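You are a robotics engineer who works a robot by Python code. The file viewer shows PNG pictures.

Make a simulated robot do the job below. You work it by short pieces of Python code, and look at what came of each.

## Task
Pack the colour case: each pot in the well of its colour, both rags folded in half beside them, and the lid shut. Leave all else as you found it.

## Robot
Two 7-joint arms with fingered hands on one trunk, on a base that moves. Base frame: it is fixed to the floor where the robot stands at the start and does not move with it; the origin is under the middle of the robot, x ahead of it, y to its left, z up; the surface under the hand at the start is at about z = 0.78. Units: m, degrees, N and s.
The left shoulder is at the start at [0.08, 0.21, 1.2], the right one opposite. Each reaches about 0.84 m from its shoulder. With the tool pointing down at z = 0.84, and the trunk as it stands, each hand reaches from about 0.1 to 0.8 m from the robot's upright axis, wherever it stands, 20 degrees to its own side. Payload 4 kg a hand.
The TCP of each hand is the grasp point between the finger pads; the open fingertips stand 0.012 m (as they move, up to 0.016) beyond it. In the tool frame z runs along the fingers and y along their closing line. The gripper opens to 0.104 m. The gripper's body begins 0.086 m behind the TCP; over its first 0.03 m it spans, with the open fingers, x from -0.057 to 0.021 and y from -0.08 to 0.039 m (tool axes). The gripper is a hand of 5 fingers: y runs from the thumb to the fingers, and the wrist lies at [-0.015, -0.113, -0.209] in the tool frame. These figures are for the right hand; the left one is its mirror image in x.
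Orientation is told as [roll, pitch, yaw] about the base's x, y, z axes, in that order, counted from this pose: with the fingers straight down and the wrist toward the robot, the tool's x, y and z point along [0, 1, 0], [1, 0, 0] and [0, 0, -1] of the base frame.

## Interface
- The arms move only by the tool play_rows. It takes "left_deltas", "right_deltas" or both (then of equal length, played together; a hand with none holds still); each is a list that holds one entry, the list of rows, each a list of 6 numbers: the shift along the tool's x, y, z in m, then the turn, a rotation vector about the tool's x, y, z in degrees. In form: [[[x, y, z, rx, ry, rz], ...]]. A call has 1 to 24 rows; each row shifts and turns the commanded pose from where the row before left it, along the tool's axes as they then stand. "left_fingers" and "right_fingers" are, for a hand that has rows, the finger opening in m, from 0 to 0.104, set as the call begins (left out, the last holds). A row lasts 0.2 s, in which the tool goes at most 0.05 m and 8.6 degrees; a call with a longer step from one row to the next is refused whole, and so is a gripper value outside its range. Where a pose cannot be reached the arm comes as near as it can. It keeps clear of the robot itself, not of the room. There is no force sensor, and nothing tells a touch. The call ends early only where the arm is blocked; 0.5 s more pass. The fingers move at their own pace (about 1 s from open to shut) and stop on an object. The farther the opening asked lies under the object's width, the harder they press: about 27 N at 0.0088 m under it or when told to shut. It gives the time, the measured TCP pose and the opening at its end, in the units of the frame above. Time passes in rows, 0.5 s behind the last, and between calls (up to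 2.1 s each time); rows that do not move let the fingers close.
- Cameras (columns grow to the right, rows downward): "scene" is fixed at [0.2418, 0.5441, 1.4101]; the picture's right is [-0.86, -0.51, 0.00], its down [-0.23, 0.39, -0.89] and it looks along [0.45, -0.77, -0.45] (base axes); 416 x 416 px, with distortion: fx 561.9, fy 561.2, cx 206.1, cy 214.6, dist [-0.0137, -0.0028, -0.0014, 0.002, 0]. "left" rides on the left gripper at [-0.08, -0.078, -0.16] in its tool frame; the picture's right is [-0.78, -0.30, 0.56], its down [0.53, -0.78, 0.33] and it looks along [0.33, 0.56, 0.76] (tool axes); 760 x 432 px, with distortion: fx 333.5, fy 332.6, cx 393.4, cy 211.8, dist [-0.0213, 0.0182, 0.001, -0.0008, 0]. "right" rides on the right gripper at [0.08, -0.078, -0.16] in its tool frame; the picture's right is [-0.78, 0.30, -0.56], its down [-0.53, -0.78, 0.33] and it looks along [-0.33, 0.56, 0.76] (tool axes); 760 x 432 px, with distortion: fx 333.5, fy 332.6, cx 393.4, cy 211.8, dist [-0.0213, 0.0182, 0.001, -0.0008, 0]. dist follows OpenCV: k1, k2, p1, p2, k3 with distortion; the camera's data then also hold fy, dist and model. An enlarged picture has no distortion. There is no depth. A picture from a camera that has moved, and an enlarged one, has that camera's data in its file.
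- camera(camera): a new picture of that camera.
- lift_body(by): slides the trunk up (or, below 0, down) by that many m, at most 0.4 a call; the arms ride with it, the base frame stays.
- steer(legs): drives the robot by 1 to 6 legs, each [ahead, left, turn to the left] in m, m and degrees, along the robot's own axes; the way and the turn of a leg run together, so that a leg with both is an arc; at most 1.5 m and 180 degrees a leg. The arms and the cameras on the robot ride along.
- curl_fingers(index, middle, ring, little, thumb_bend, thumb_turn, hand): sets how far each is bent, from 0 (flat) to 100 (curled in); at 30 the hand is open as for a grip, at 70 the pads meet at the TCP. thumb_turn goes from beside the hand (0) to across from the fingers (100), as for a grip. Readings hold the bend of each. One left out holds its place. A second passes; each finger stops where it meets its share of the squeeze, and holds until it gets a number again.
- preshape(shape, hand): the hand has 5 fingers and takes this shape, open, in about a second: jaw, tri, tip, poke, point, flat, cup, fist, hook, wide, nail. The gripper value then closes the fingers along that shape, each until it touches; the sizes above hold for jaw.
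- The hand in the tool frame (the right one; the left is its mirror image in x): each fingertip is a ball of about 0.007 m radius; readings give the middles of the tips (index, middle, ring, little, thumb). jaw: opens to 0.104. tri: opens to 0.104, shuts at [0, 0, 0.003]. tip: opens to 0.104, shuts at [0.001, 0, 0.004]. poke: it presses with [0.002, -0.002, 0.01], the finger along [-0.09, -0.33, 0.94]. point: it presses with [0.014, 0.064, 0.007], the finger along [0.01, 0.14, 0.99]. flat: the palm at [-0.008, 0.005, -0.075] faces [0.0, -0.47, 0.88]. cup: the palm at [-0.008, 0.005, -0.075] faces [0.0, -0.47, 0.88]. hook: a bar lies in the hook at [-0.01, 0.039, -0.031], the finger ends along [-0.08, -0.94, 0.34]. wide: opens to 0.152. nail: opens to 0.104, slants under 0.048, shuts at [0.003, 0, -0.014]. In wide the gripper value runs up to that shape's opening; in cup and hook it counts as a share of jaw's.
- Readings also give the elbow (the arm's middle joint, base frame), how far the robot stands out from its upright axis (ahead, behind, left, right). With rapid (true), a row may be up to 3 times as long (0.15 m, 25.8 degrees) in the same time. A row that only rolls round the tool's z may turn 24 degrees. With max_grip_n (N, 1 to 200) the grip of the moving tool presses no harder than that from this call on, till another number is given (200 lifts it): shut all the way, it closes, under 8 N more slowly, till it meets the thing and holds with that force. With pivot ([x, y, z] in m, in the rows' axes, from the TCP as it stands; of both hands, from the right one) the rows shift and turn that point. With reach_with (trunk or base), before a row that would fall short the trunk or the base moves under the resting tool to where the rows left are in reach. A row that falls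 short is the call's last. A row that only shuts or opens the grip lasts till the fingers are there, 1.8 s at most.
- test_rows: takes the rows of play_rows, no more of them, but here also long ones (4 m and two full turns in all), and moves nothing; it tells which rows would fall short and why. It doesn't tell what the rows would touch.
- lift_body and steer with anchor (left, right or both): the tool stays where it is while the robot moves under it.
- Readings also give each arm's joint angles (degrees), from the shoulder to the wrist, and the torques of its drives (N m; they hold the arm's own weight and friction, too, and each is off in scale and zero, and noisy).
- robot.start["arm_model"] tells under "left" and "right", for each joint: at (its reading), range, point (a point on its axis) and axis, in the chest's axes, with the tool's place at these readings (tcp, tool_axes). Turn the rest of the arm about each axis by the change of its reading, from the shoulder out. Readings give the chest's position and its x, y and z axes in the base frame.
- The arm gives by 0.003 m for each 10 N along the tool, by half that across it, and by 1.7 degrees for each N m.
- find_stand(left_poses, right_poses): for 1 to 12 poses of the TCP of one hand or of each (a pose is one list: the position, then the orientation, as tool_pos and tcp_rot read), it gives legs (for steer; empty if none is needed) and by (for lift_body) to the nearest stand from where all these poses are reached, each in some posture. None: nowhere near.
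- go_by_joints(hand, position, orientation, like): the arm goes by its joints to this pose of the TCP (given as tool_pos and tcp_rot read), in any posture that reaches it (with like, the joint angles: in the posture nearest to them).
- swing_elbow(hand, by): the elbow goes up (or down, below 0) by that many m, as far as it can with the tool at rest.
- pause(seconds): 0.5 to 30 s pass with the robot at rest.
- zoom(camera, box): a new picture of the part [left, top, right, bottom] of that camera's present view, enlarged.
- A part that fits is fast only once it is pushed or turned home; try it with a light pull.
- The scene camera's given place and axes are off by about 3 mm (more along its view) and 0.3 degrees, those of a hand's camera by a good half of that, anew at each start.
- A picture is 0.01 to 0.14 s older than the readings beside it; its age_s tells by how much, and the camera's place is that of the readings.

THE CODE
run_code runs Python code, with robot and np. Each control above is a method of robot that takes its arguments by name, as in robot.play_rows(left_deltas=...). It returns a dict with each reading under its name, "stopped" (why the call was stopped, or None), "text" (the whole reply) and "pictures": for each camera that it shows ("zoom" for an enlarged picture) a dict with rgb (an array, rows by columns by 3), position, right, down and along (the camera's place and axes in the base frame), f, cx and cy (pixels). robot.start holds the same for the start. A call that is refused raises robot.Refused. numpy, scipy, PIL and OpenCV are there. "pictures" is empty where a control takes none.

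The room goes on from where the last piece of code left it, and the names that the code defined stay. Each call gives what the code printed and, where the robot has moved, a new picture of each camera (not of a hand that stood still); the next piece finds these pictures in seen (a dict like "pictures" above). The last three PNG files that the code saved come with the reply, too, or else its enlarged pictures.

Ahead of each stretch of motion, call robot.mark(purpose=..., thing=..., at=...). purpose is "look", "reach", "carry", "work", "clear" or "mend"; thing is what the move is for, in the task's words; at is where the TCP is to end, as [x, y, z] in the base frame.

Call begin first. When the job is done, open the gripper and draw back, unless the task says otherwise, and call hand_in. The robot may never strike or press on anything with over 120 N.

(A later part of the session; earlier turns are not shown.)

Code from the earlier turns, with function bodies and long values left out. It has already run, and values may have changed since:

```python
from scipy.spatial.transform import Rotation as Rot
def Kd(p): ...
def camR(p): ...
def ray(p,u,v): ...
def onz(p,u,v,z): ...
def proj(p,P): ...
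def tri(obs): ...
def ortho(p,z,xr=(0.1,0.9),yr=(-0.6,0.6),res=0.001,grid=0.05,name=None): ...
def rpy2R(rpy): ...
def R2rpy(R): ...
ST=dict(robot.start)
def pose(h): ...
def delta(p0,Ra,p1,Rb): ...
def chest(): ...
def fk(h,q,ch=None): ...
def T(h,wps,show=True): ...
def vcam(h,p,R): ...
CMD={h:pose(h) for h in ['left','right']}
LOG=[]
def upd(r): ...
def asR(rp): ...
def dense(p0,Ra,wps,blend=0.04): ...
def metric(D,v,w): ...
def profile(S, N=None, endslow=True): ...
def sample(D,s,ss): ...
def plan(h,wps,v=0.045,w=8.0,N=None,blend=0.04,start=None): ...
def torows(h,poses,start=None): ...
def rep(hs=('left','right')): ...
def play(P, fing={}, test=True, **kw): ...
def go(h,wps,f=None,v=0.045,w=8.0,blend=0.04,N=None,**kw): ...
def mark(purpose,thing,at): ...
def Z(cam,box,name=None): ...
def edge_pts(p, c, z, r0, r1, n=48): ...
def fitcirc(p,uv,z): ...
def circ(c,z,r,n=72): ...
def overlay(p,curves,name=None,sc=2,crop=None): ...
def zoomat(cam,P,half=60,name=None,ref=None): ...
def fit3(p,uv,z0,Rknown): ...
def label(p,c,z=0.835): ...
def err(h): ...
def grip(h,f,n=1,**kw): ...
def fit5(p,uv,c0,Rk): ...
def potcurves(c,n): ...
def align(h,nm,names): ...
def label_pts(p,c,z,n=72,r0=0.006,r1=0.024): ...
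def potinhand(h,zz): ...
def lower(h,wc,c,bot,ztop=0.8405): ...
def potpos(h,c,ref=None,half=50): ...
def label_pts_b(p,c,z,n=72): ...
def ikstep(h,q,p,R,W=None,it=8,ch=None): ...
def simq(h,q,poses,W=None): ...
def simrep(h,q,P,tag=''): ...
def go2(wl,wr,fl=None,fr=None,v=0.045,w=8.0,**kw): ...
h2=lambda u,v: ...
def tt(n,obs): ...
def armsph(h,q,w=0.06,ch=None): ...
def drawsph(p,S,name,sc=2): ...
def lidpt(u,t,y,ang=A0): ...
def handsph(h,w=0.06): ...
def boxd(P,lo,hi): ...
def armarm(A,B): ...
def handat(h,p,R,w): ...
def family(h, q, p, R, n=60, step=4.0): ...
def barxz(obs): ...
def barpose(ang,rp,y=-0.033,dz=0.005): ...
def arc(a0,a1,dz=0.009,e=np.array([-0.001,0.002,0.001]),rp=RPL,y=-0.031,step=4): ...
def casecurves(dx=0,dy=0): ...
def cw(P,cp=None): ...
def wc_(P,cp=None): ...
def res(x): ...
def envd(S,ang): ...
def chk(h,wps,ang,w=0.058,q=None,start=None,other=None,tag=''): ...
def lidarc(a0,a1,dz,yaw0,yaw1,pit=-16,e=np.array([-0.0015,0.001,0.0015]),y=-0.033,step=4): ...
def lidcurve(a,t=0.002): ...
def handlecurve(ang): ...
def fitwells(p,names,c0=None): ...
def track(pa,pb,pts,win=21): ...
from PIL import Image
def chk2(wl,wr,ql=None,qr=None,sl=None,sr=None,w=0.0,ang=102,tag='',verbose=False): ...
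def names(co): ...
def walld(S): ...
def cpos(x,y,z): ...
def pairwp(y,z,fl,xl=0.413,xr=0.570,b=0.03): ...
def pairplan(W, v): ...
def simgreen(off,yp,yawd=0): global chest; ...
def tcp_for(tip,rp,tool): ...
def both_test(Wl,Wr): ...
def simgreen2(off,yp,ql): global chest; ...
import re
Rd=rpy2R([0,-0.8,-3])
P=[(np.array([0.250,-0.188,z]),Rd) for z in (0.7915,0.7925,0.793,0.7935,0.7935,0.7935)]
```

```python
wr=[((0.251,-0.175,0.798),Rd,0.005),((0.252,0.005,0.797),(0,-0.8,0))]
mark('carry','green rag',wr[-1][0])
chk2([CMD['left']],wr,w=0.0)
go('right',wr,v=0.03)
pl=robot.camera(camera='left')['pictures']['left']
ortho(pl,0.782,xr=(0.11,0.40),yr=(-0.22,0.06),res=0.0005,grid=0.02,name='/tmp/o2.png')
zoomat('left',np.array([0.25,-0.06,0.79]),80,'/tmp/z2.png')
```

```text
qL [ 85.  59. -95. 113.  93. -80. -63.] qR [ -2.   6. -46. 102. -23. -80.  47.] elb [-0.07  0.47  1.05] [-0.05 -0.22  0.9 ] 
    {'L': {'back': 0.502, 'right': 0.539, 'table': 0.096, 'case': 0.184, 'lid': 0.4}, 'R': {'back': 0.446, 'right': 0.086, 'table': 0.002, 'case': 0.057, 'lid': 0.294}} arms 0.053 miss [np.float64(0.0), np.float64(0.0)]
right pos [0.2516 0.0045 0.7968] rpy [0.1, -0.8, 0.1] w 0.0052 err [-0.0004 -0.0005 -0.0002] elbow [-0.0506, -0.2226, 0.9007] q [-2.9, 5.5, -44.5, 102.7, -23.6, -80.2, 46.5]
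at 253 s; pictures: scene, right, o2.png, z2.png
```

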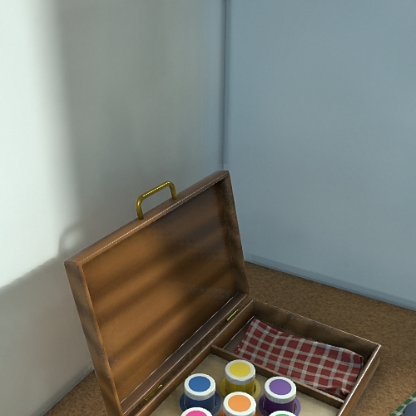

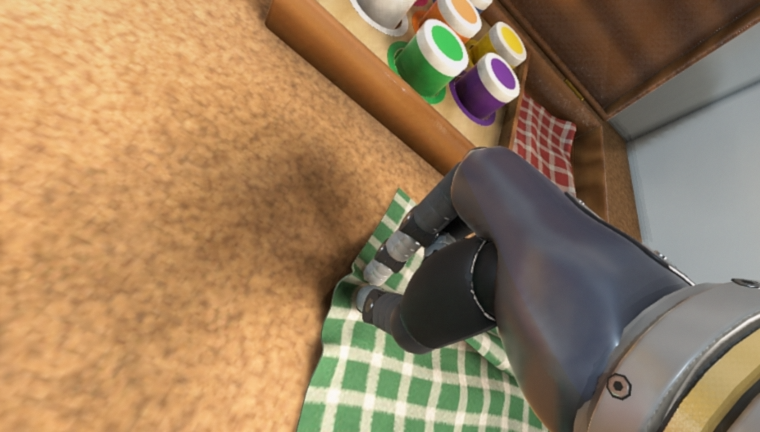

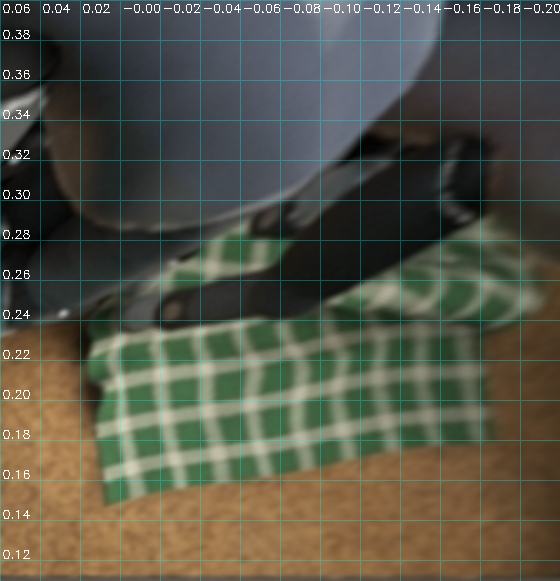

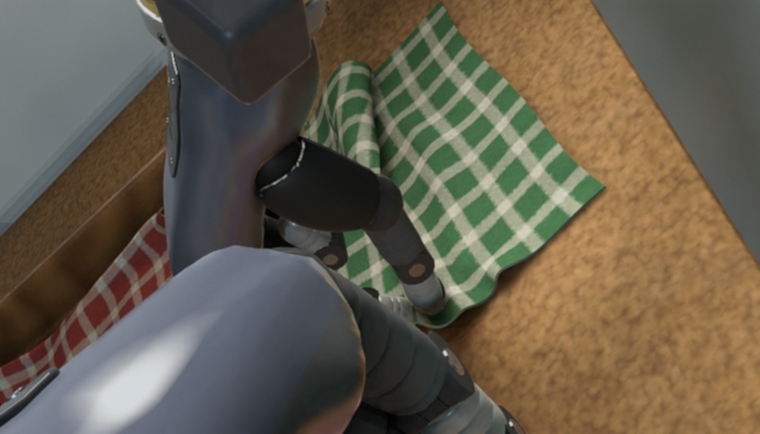

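```python
mark('clear','green rag',(0.252,0.003,0.83))
pA,RA=CMD['right']
P=[(pA+np.array([-0.002*min(k,3),0,dz]),RA) for k,dz in enumerate((0,0.001,0.003,0.008,0.016,0.026,0.033))]
play({'right':P},{'right':0.032}); rep(['right'])
zoomat('left',np.array([0.25,-0.06,0.79]),80,'/tmp/z2.png')
Z('right',[260,180,500,400],'/tmp/z3.png')
```

```text
right pos [0.2454 0.0057 0.8295] rpy [0.2, -0.8, 0.1] w 0.0321 err [-0.0006  0.0007 -0.0005] elbow [-0.039, -0.2184, 0.9024] q [-4.4, 8.0, -44.6, 107.7, -22.3, -87.4, 45.7]
at 256 s; pictures: scene, right, z2.png, z3.png
```

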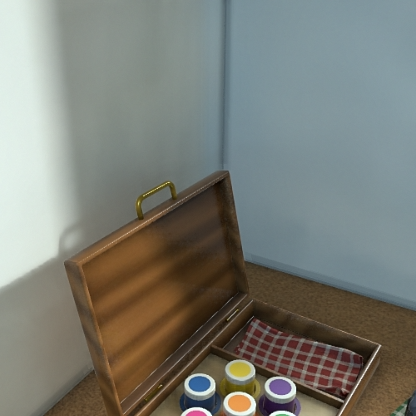

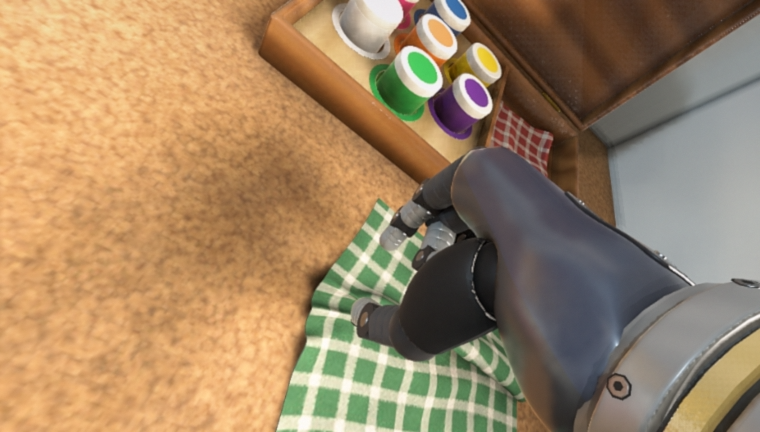

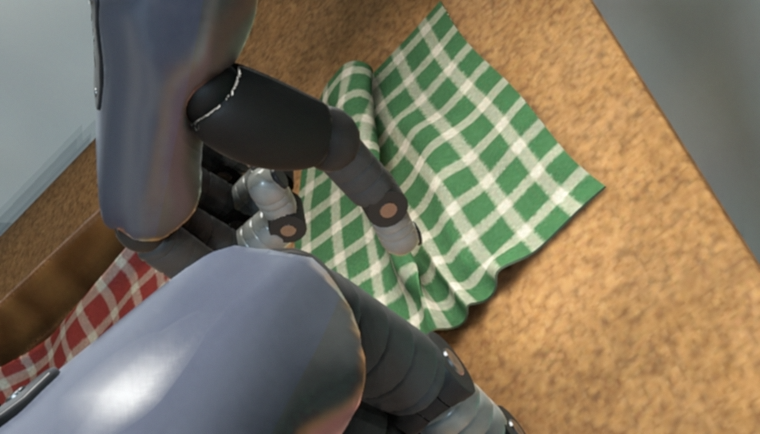

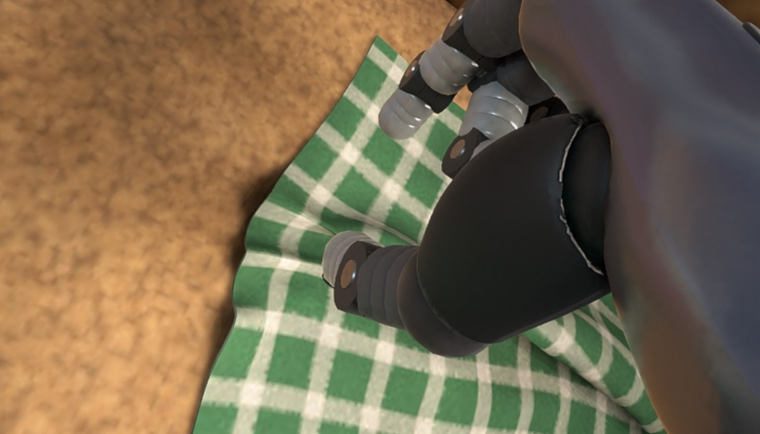

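```python
wr=[((0.265,-0.03,0.86),(0,0,30)),((0.305,-0.10,0.845),(0,0,82))]
wl=[((0.165,0.02,0.86),(0,0,-85))]
S=chk2(wl,wr,w=0.032,tag='hover'); both_test([wl[0],wl[0]],wr)
```

```text
hover qL [  54.   46. -100.  116.   61.  -68.  -25.] qR [ 23.  26. -30.  89.  49. -97. -63.] elb [0.05 0.4  1.  ] [ 0.04 -0.26  0.93] 
    {'L': {'back': 0.502, 'right': 0.348, 'table': 0.066, 'case': 0.165, 'lid': 0.391}, 'R': {'back': 0.384, 'right': 0.042, 'table': 0.037, 'case': 0.042, 'lid': 0.246}} arms 0.061 miss [np.float64(0.0), np.float64(0.0)]
  test: every row is in reach
at 256 s; pictures: scene
```

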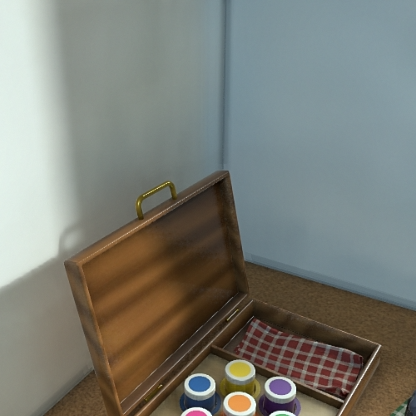

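```python
mark('reach','green rag',wr[-1][0])
go2(wl,wr)
pr=robot.camera(camera='right')['pictures']['right']; pl=robot.camera(camera='left')['pictures']['left']
a=ortho(pr,0.782,xr=(0.12,0.37),yr=(-0.22,0.04),res=0.0005,grid=0.02); b=ortho(pl,0.782,xr=(0.12,0.37),yr=(-0.22,0.04),res=0.0005,grid=0.02)
Image.fromarray(np.hstack([b,a])).save('/tmp/o1.png')
```

```text
left pos [0.1643 0.0193 0.8601] rpy [-0.1, 0.0, -85.3] w 0.0313 err [-0.0007 -0.0007  0.0001] elbow [0.0489, 0.3981, 0.9949] q [53.9, 46.4, -100.0, 117.1, 61.3, -67.4, -24.1]
right pos [ 0.3052 -0.1015  0.8452] rpy [0.0, -0.4, 82.1] w 0.0321 err [ 0.0002 -0.0015  0.0002] elbow [0.0397, -0.2702, 0.9251] q [25.2, 26.7, -32.9, 89.8, 50.7, -96.8, -62.5]
at 259 s; pictures: scene, right, left, o1.png
```

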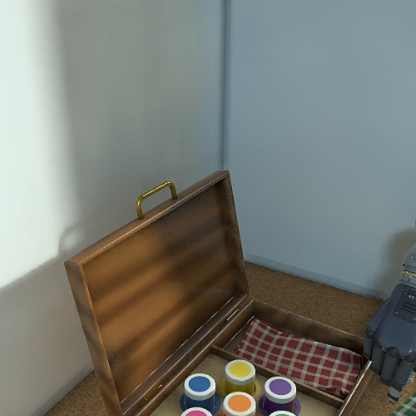

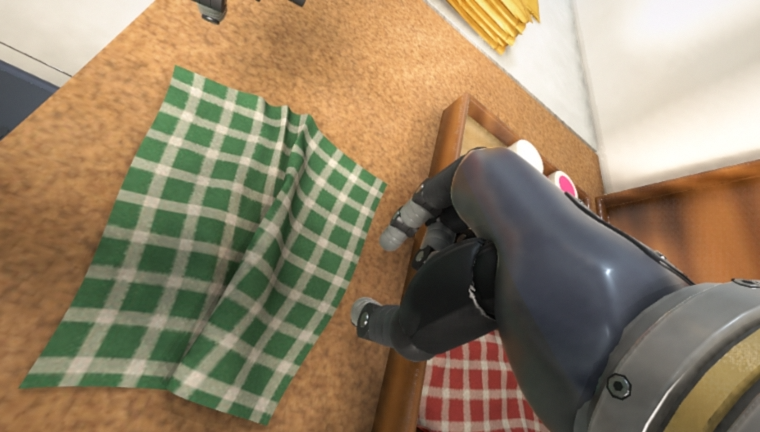

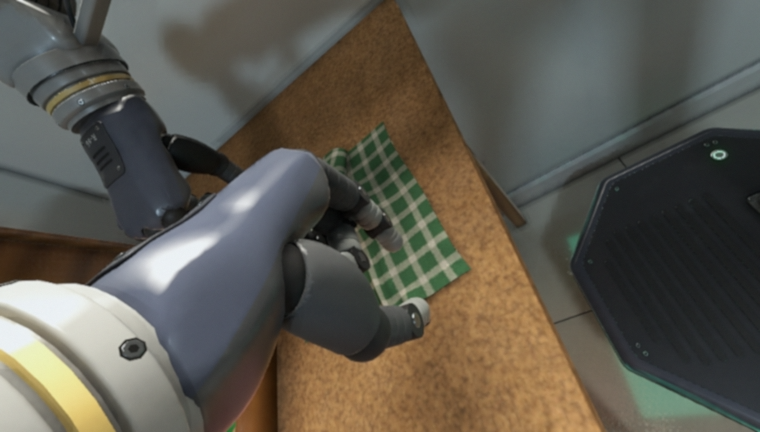

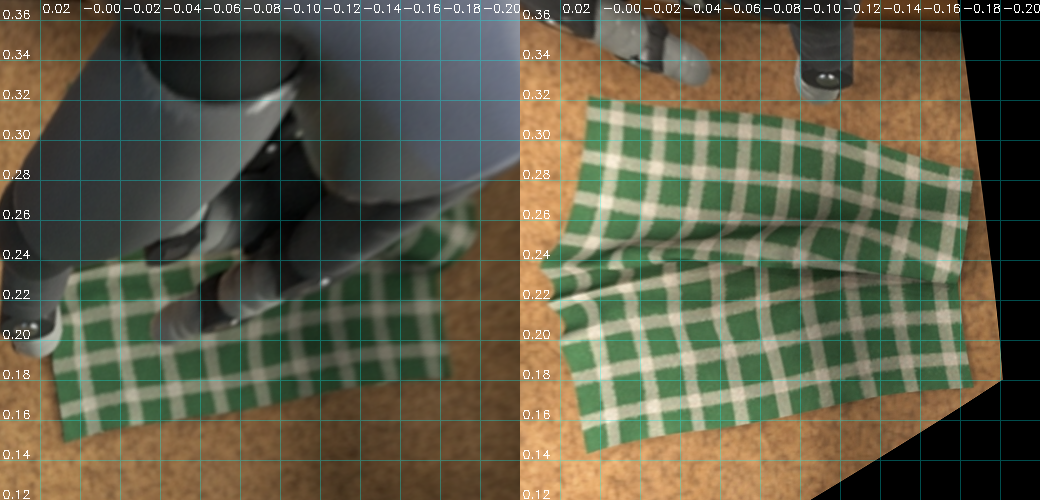

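```python
GL=np.array([0.182,-0.084]); GR=np.array([0.295,-0.086])
for yl,yr in ((-82,82),(-86,86),(-90,90)):
    wl=[((0.178,-0.075,0.83),(0,-0.8,yl),0.02),((*GL,0.803),(0,-0.8,yl))]; wr=[((0.298,-0.09,0.825),(0,-0.8,yr),0.01),((*GR,0.803),(0,-0.8,yr))]
    S=chk2(wl,wr,w=0.034,tag=f'{yl}'); both_test(wl,wr)
```

```text
-82 qL [ 28.  39. -93.  99.  48. -59. -14.] qR [ 25.  22. -34.  87.  48. -91. -66.] elb [0.09 0.32 0.97] [ 0.01 -0.26  0.92] 
    {'L': {'back': 0.504, 'right': 0.245, 'table': 0.009, 'case': 0.125, 'lid': 0.361}, 'R': {'back': 0.385, 'right': 0.035, 'table': 0.009, 'case': 0.022, 'lid': 0.247}} arms 0.032 miss [np.float64(0.0), np.float64(0.0)]
  test: every row is in reach
-86 qL [ 27.  41. -92.  98.  53. -58. -19.] qR [ 24.  24. -35.  85.  50. -92. -69.] elb [0.1  0.32 0.97] [ 0.02 -0.26  0.92] 
    {'L': {'back': 0.496, 'right': 0.244, 'table': 0.009, 'case': 0.126, 'lid': 0.362}, 'R': {'back': 0.385, 'right': 0.035, 'table': 0.009, 'case': 0.023, 'lid': 0.247}} arms 0.033 miss [np.float64(0.0), np.float64(0.0)]
  test: every row is in reach
-90 qL [ 26.  42. -92.  96.  57. -58. -25.] qR [ 24.  25. -35.  83.  52. -94. -72.] elb [0.1  0.32 0.98] [ 0.03 -0.27  0.92] 
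    {'L': {'back': 0.488, 'right': 0.243, 'table': 0.009, 'case': 0.127, 'lid': 0.364}, 'R': {'back': 0.382, 'right': 0.034, 'table': 0.009, 'case': 0.024, 'lid': 0.247}} arms 0.035 miss [np.float64(0.0), np.float64(0.0)]
  test: every row is in reach
at 259 s; pictures: scene
```

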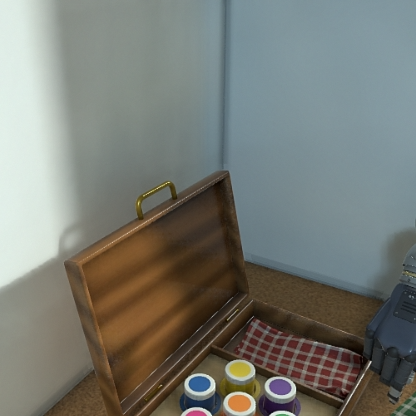

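```python
wl=[((0.178,-0.075,0.83),(0,-0.5,-82),0.02),((*GL,0.800),(0,-0.5,-82))]; wr=[((0.298,-0.09,0.825),(0,-0.5,82),0.01),((*GR,0.800),(0,-0.5,82))]
mark('reach','green rag',wl[-1][0])
go2(wl,wr,v=0.03)
print(ST['left_fingertips'],ST['right_fingertips'])
pr=robot.camera(camera='right')['pictures']['right']; pl=robot.camera(camera='left')['pictures']['left']
a=ortho(pr,0.7825,xr=(0.24,0.34),yr=(-0.2,0.02),res=0.0003,grid=0.02); b=ortho(pl,0.7825,xr=(0.13,0.23),yr=(-0.2,0.02),res=0.0003,grid=0.02)
Image.fromarray(np.vstack([a,b])).save('/tmp/o1.png')
```

```text
left pos [ 0.1821 -0.0848  0.799 ] rpy [-0.2, -0.8, -82.2] w 0.0313 err [ 0.0001 -0.0008 -0.001 ] elbow [0.0868, 0.3157, 0.9609] q [28.5, 37.9, -93.0, 99.2, 47.1, -58.6, -14.8]
right pos [ 0.2953 -0.0869  0.7997] rpy [0.0, -0.4, 82.1] w 0.0321 err [ 0.0003 -0.0009 -0.0003] elbow [0.0117, -0.2569, 0.9137] q [24.8, 21.1, -34.3, 87.3, 47.2, -90.7, -66.6]
[[0.0001, 0.0228, 0.0038], [0.0084, -0.0037, -0.0461], [0.0247, -0.0064, -0.0555], [0.0361, -0.0081, -0.0623], [0.0004, -0.0245, 0.0028]] [[0.0004, 0.0228, 0.0049], [-0.0088, -0.004, -0.048], [-0.0255, -0.0071, -0.0558], [-0.0358, -0.0077, -0.062], [-0.0001, -0.0239, 0.0037]]
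at 261 s; pictures: scene, right, left, o1.png
```

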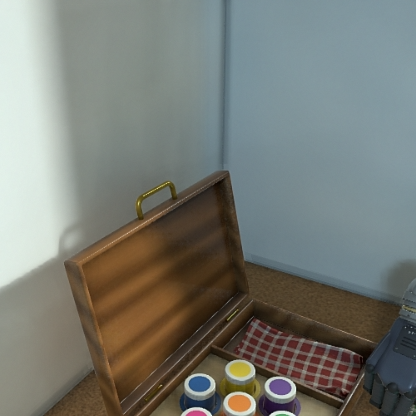

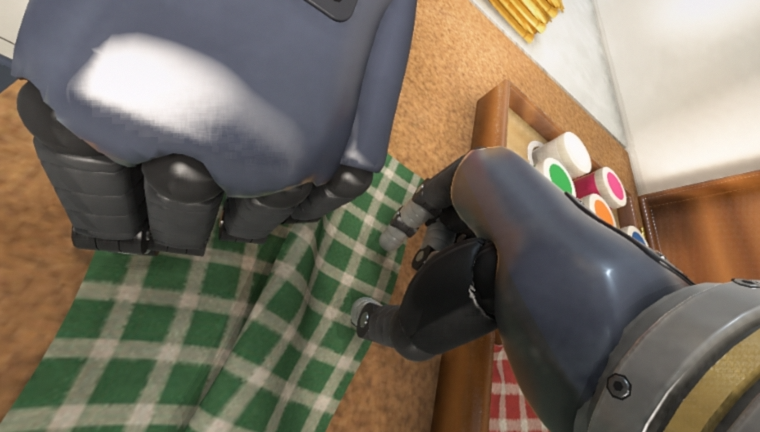

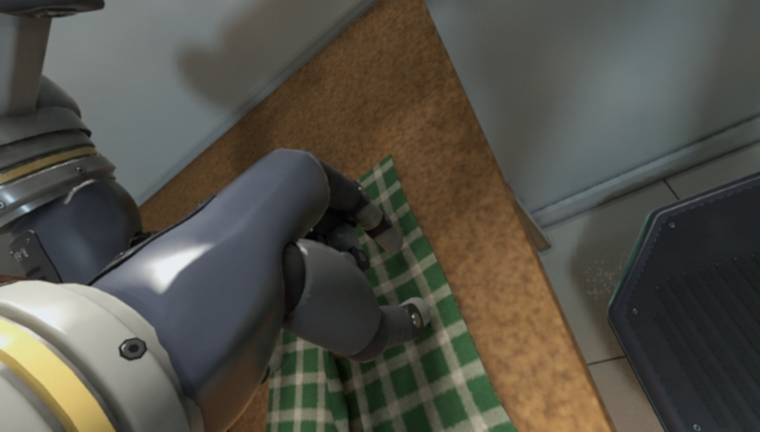

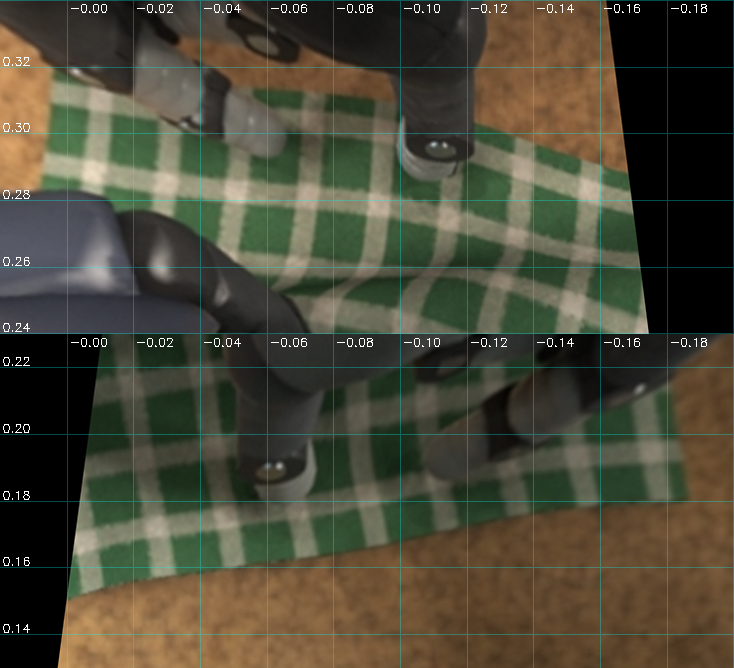

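```python
RLg=CMD['left'][1]; RRg=CMD['right'][1]
GL=np.array([0.182,-0.085]); GR=np.array([0.295,-0.086])
mark('reach','green rag',(*GL,0.792))
def zs_(zl,zr): return {'left':[(np.array([*GL,z]),RLg) for z in zl],'right':[(np.array([*GR,z]),RRg) for z in zr]}
play(zs_((0.795,0.7925,0.7912),(0.795,0.7928,0.7915))); rep()
play(zs_((0.7912,)*4+(0.7918,0.7924,0.793,0.793),(0.7915,)*4+(0.7921,0.7927,0.7933,0.7933)),{'left':0.0,'right':0.0},max_grip_n=6); rep()
print(ST['left_fingertips'],ST['right_fingertips'],ST['left_bend'],ST['right_bend'])
zl=Z('left',[340,200,500,330],'/tmp/z1.png')
zr=Z('right',[290,205,450,335],'/tmp/z2.png')
```

```text
left pos [ 0.1805 -0.0853  0.7922] rpy [-0.1, -0.9, -82.2] w 0.0314 err [-0.0015 -0.0003  0.001 ] elbow [0.0823, 0.3142, 0.9616] q [28.9, 37.2, -93.7, 98.3, 46.6, -57.6, -15.4]
right pos [ 0.2952 -0.087   0.7935] rpy [-0.1, -0.4, 82.1] w 0.032 err [ 0.0002 -0.001   0.002 ] elbow [0.0083, -0.2592, 0.9129] q [24.8, 20.8, -34.4, 86.4, 46.9, -89.8, -67.4]
left pos [ 0.1805 -0.0851  0.7927] rpy [0.2, -0.5, -82.3] w 0.0041 err [-0.0015 -0.0001 -0.0003] elbow [0.0861, 0.3144, 0.9675] q [28.6, 37.9, -94.2, 98.5, 46.5, -57.4, -14.4]
right pos [ 0.2955 -0.0869  0.7938] rpy [-0.1, -0.6, 82.2] w 0.0082 err [ 0.0005 -0.0009  0.0005] elbow [0.0091, -0.2569, 0.9135] q [24.9, 20.7, -34.3, 86.4, 47.1, -89.8, -67.6]
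[[0.0004, 0.0169, 0.0056], [0.0084, -0.0037, -0.0461], [0.0247, -0.0064, -0.0555], [0.0361, -0.0081, -0.0623], [-0.0006, -0.0042, 0.0034]] [[0.0018, -0.0004, 0.003], [-0.0088, -0.004, -0.048], [-0.0255, -0.0071, -0.0558], [-0.0358, -0.0077, -0.062], [0.0011, -0.0211, 0.0032]] [62.0, 93.0, 95.0, 96.0, 70.0, 100.0] [71.0, 93.0, 95.0, 96.0, 62.0, 100.0]
at 265 s; pictures: scene, right, left, z1.png, z2.png
```

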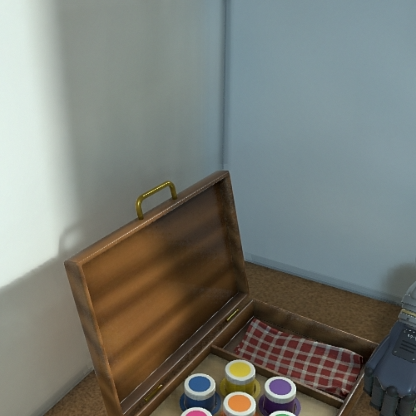

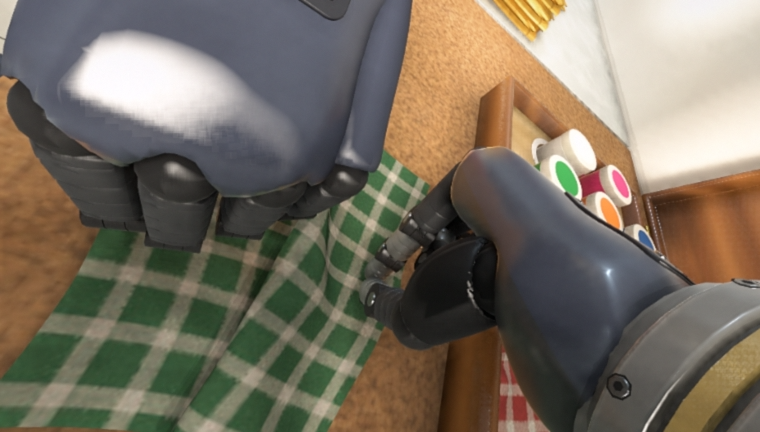

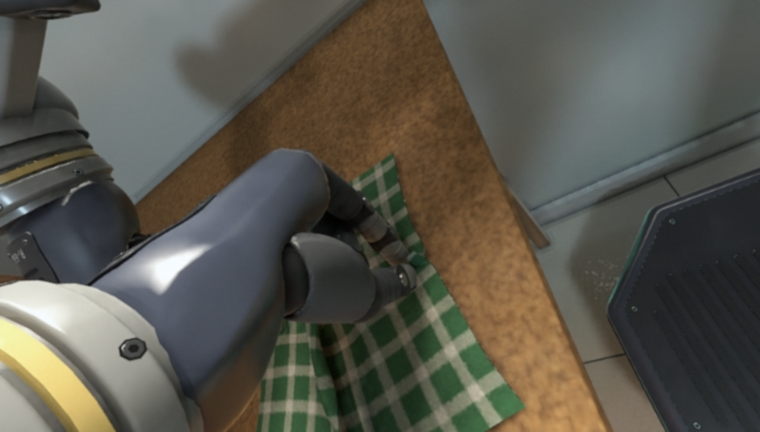

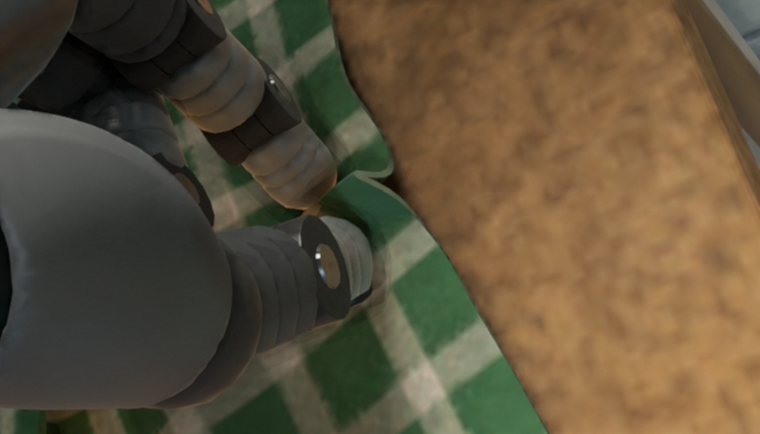

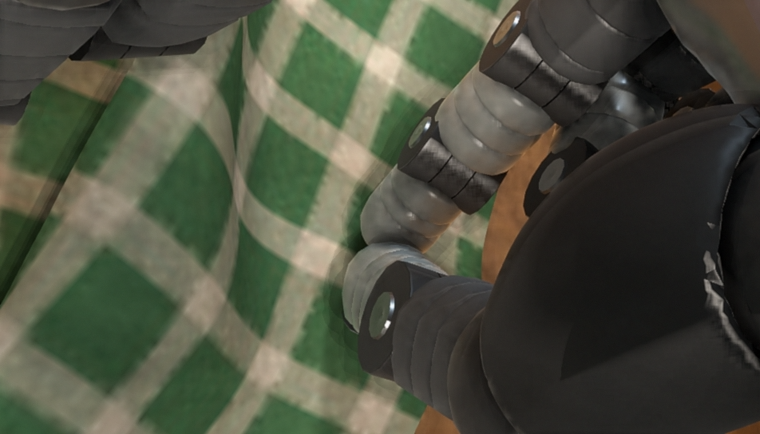

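```python
mark('mend','green rag',(*GR,0.792))
RRg=rpy2R([0,0.8,82])
P=[(np.array([*GR,z]),RRg) for z in (0.796,0.797,0.797,0.797,0.797,0.794,0.7915,0.7905)]
play({'right':P},{'right':0.034}); rep(['right']); print(ST['right_fingertips'])
P=[(np.array([*GR,z]),RRg) for z in (0.7905,)*5+(0.7912,0.792,0.793,0.7935,0.7935)]
play({'right':P},{'right':0.0},max_grip_n=6); rep()
print(ST['left_fingertips'],ST['right_fingertips'],ST['left_bend'],ST['right_bend'])
zl=Z('left',[340,200,500,330],'/tmp/z1.png')
zr=Z('right',[290,205,450,335],'/tmp/z2.png')
```

```text
right pos [ 0.2958 -0.0866  0.7923] rpy [0.1, 0.7, 82.1] w 0.0325 err [ 0.0008 -0.0006  0.0018] elbow [0.0144, -0.2606, 0.9134] q [24.3, 21.2, -34.7, 86.2, 46.2, -90.0, -66.6]
[[0.0004, 0.0238, 0.0043], [-0.0088, -0.0039, -0.0463], [-0.0255, -0.0071, -0.0558], [-0.0358, -0.0077, -0.062], [0.0004, -0.0248, 0.0031]]
left pos [ 0.1805 -0.0854  0.7925] rpy [0.1, -0.6, -82.2] w 0.0 err [-0.0015 -0.0004 -0.0005] elbow [0.0861, 0.3144, 0.9675] q [28.4, 37.9, -94.1, 98.4, 46.5, -57.4, -14.4]
right pos [ 0.2959 -0.0861  0.794 ] rpy [0.1, 0.9, 82.1] w 0.0002 err [ 0.0009 -0.0001  0.0005] elbow [0.0163, -0.2597, 0.9141] q [24.2, 21.3, -34.7, 86.5, 46.1, -90.2, -66.2]
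[[-0.0011, 0.0114, 0.0037], [0.008, -0.0033, -0.0586], [0.025, -0.0036, -0.0658], [0.0373, -0.0048, -0.0703], [-0.0002, -0.0033, 0.0032]] [[0.0021, 0.0015, 0.0043], [-0.0095, -0.0041, -0.0521], [-0.0245, -0.0072, -0.0607], [-0.035, -0.0066, -0.0659], [-0.0013, -0.0056, 0.0035]] [66.0, 100.0, 100.0, 100.0, 70.0, 100.0] [70.0, 96.0, 99.0, 100.0, 70.0, 100.0]
at 270 s; pictures: scene, left, z1.png, z2.png
```

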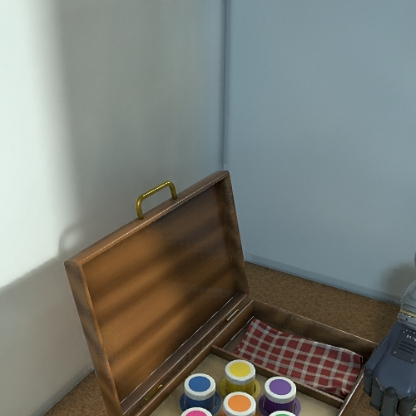

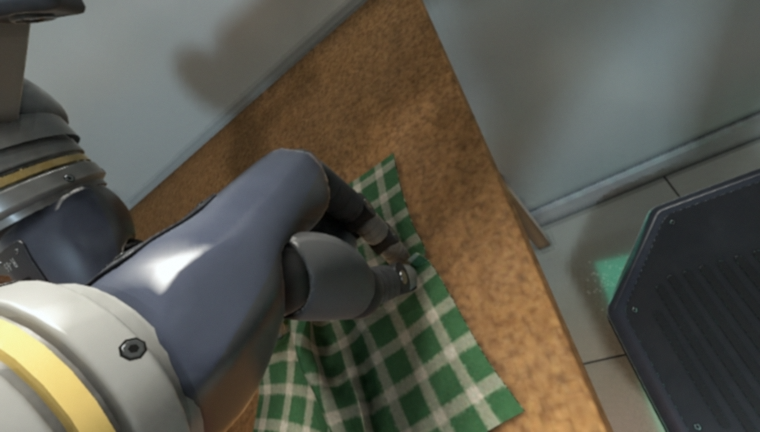

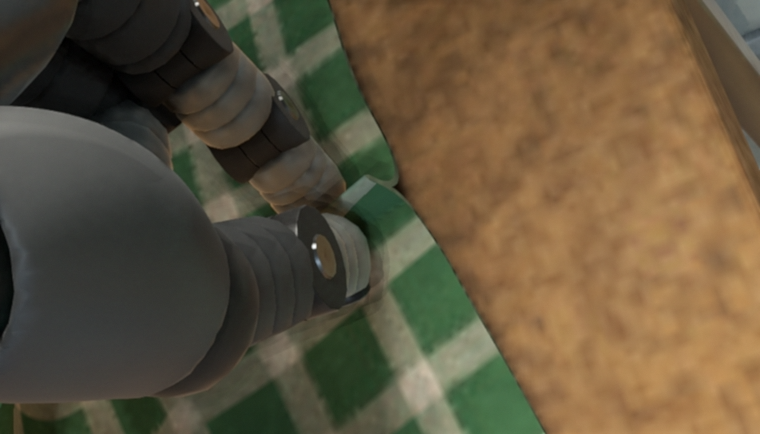

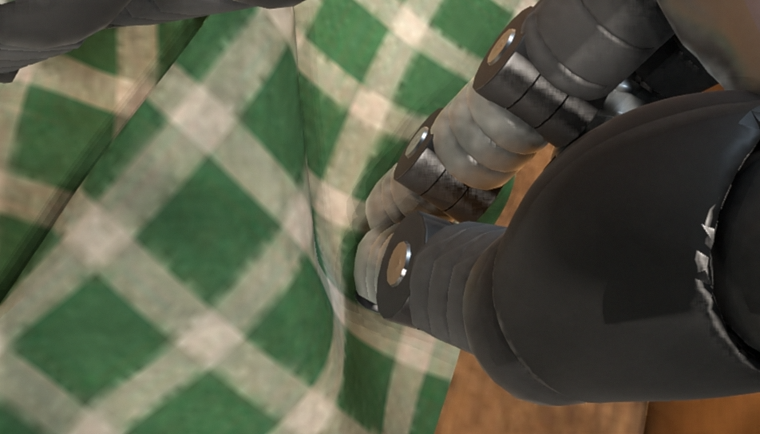

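```python
mark('mend','green rag',(0.143,-0.087,0.815))
RRg=rpy2R([0,0.3,85])
Pr=[(np.array([*GR,z]),RRg) for z in (0.797,0.798,0.798,0.798,0.795,0.792,0.791,0.791,0.791,0.791,0.791)]
pL=CMD['left'][0].copy(); tL=np.array([0.144,-0.088,0.815]); RL1=rpy2R([0,-0.5,-87])
fr_=(0,0,0,0,0.0,0.1,0.3,0.55,0.78,0.93,1.0)
Pl=[(pL+(tL-pL)*np.array([f,f,min(1,f*1.3)]),RLg@Rot.from_rotvec(Rot.from_matrix(RLg.T@RL1).as_rotvec()*f).as_matrix()) for f in fr_]
play({'left':Pl,'right':Pr},{'right':0.036}); rep()
print(ST['left_fingertips'],ST['right_fingertips'])
zl=Z('left',[280,160,520,400],'/tmp/z1.png')
zr=Z('right',[150,130,470,400],'/tmp/z2.png')
```

```text
left pos [ 0.1432 -0.0891  0.8121] rpy [0.1, -0.5, -87.1] w 0.0 err [-0.0008 -0.0011 -0.0029] elbow [0.0891, 0.3164, 0.964] q [28.4, 37.9, -95.9, 104.8, 45.9, -61.3, -13.1]
right pos [ 0.2951 -0.087   0.7931] rpy [0.1, 0.3, 85.1] w 0.0377 err [ 0.0001 -0.001   0.0021] elbow [0.0189, -0.2629, 0.9158] q [24.2, 22.2, -34.7, 85.0, 47.8, -91.2, -69.3]
[[-0.0011, 0.0114, 0.0037], [0.008, -0.0033, -0.0586], [0.025, -0.0036, -0.0658], [0.0373, -0.0048, -0.0703], [-0.0002, -0.0033, 0.0032]] [[0.0002, 0.0251, 0.0046], [-0.0081, -0.0031, -0.048], [-0.0247, -0.0068, -0.0559], [-0.0356, -0.0088, -0.0617], [0.0002, -0.0263, 0.0036]]
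at 273 s; pictures: scene, right, left, z1.png, z2.png
```

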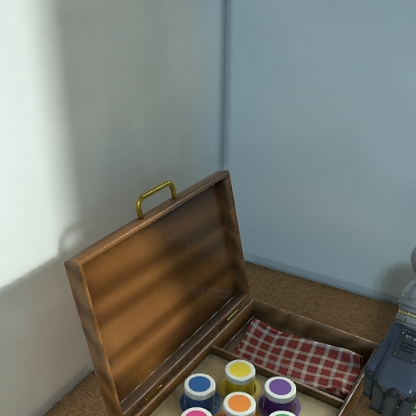

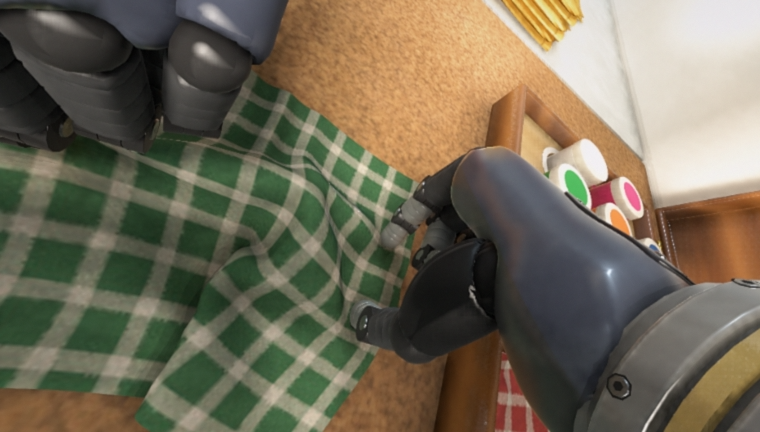

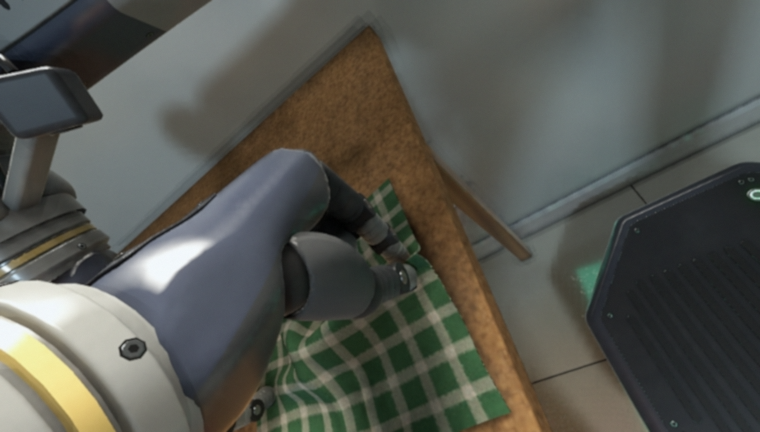

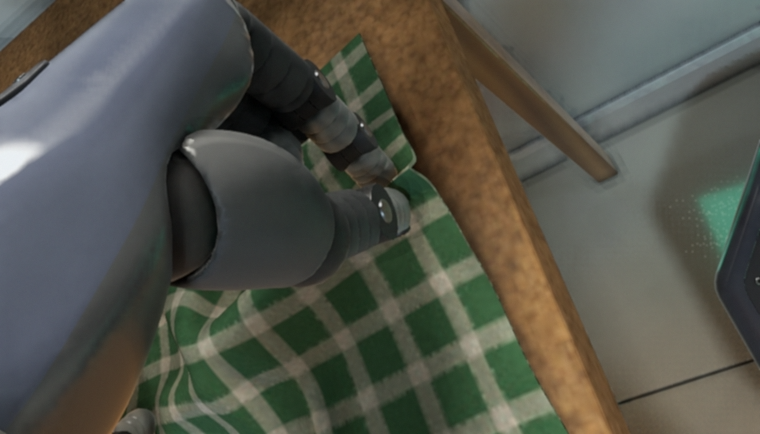

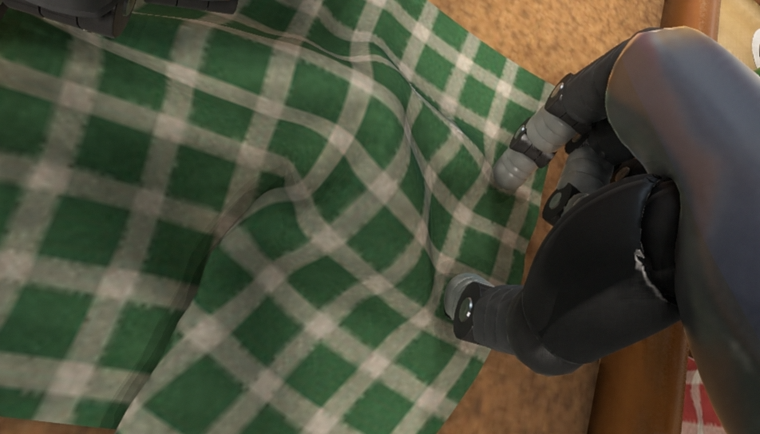

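```python
mark('reach','green rag',(*GR,0.792))
go('left',[((0.1415,-0.088,0.832),(0,-0.5,-88))],v=0.01)
zr=Z('right',[230,170,470,380],'/tmp/z1.png')
P=[(np.array([*GR,z]),RRg) for z in (0.7905,)*5+(0.7912,0.792,0.7925,0.793,0.793)]
play({'right':P},{'right':0.0},max_grip_n=6); rep()
print(ST['left_fingertips'],ST['right_fingertips'],ST['left_bend'],ST['right_bend'])
zr=Z('right',[290,205,450,335],'/tmp/z2.png')
zl=Z('left',[220,260,460,432],'/tmp/z3.png')
```

```text
left pos [ 0.1396 -0.0897  0.8326] rpy [0.0, -0.6, -87.9] w 0.0 err [-0.0019 -0.0017  0.0006] elbow [0.0957, 0.3169, 0.9698] q [27.2, 39.4, -93.8, 107.2, 47.6, -63.9, -12.2]
left pos [ 0.1398 -0.0896  0.8323] rpy [0.0, -0.5, -87.9] w 0.0 err [-0.0017 -0.0016  0.0003] elbow [0.0957, 0.3169, 0.9698] q [27.2, 39.4, -93.9, 107.2, 47.6, -63.9, -12.2]
right pos [ 0.294  -0.0859  0.7938] rpy [0.1, 0.2, 85.1] w 0.0122 err [-0.001   0.0001  0.0008] elbow [0.0161, -0.2599, 0.9171] q [24.1, 22.3, -34.6, 84.9, 47.9, -91.2, -69.2]
[[-0.0011, 0.0114, 0.0037], [0.008, -0.0033, -0.0586], [0.025, -0.0036, -0.0658], [0.0373, -0.0048, -0.0703], [-0.0002, -0.0033, 0.0032]] [[0.0006, 0.0083, 0.0018], [-0.0088, -0.0017, -0.0586], [-0.0258, -0.0045, -0.0648], [-0.0371, -0.006, -0.0703], [0.0016, -0.0068, 0.0008]] [66.0, 100.0, 100.0, 100.0, 70.0, 100.0] [70.0, 100.0, 100.0, 100.0, 67.0, 100.0]
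at 278 s; pictures: scene, right, left, z1.png, z2.png, z3.png
```

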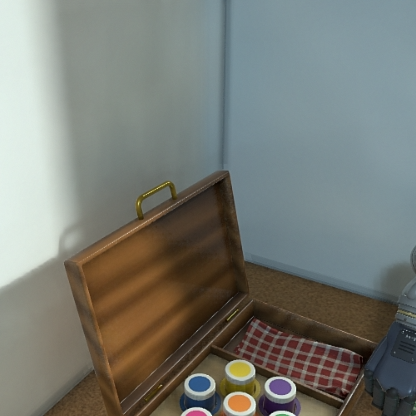

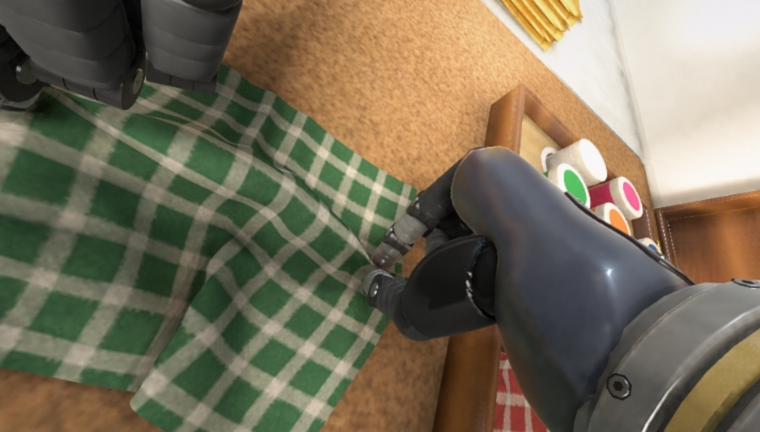

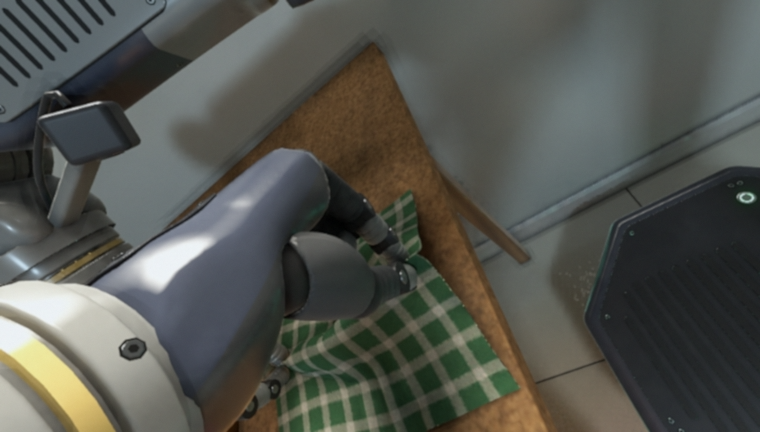

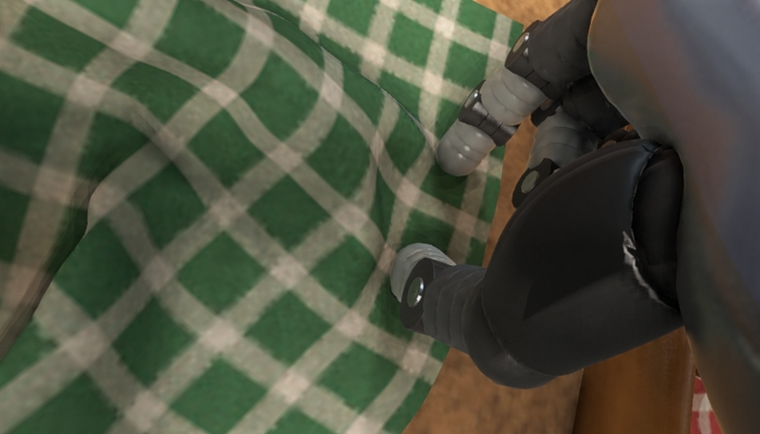

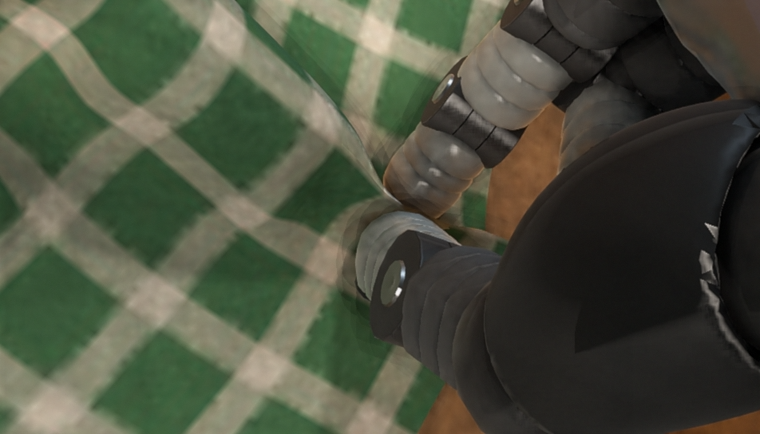

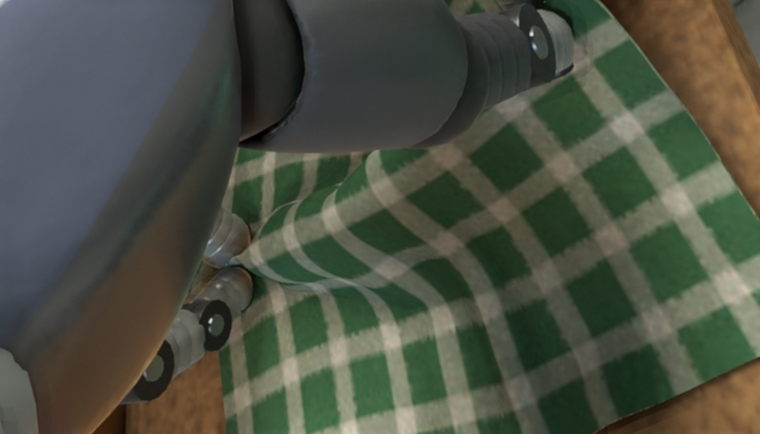

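```python
mark('carry','green rag',(0.298,-0.087,0.84))
go2([((0.1435,-0.088,0.84),(0,0,-90))],[((0.298,-0.087,0.84),(-3,0,88))],v=0.018)
print(ST['left_fingertips'],ST['right_fingertips'])
zr=Z('right',[230,170,470,380],'/tmp/z2.png')
zl=Z('left',[220,200,520,432],'/tmp/z3.png')
```

```text
left pos [ 0.1432 -0.0879  0.8393] rpy [0.1, -0.2, -90.1] w 0.0 err [-0.0003  0.0001 -0.0007] elbow [0.1008, 0.3131, 0.9744] q [25.4, 41.3, -91.8, 106.7, 50.7, -65.0, -14.0]
right pos [ 0.2975 -0.0888  0.8411] rpy [-2.9, 0.1, 88.0] w 0.0115 err [-0.0005 -0.0018  0.0011] elbow [0.032, -0.2677, 0.9211] q [24.0, 25.5, -33.8, 90.8, 50.0, -96.6, -67.4]
[[-0.0011, 0.0114, 0.0037], [0.008, -0.0033, -0.0586], [0.025, -0.0036, -0.0658], [0.0373, -0.0048, -0.0703], [-0.0002, -0.0033, 0.0032]] [[0.0006, 0.0083, 0.0018], [-0.0088, -0.0017, -0.0586], [-0.0258, -0.0045, -0.0648], [-0.0371, -0.006, -0.0703], [0.0016, -0.0068, 0.0008]]
at 280 s; pictures: scene, right, left, z2.png, z3.png
```

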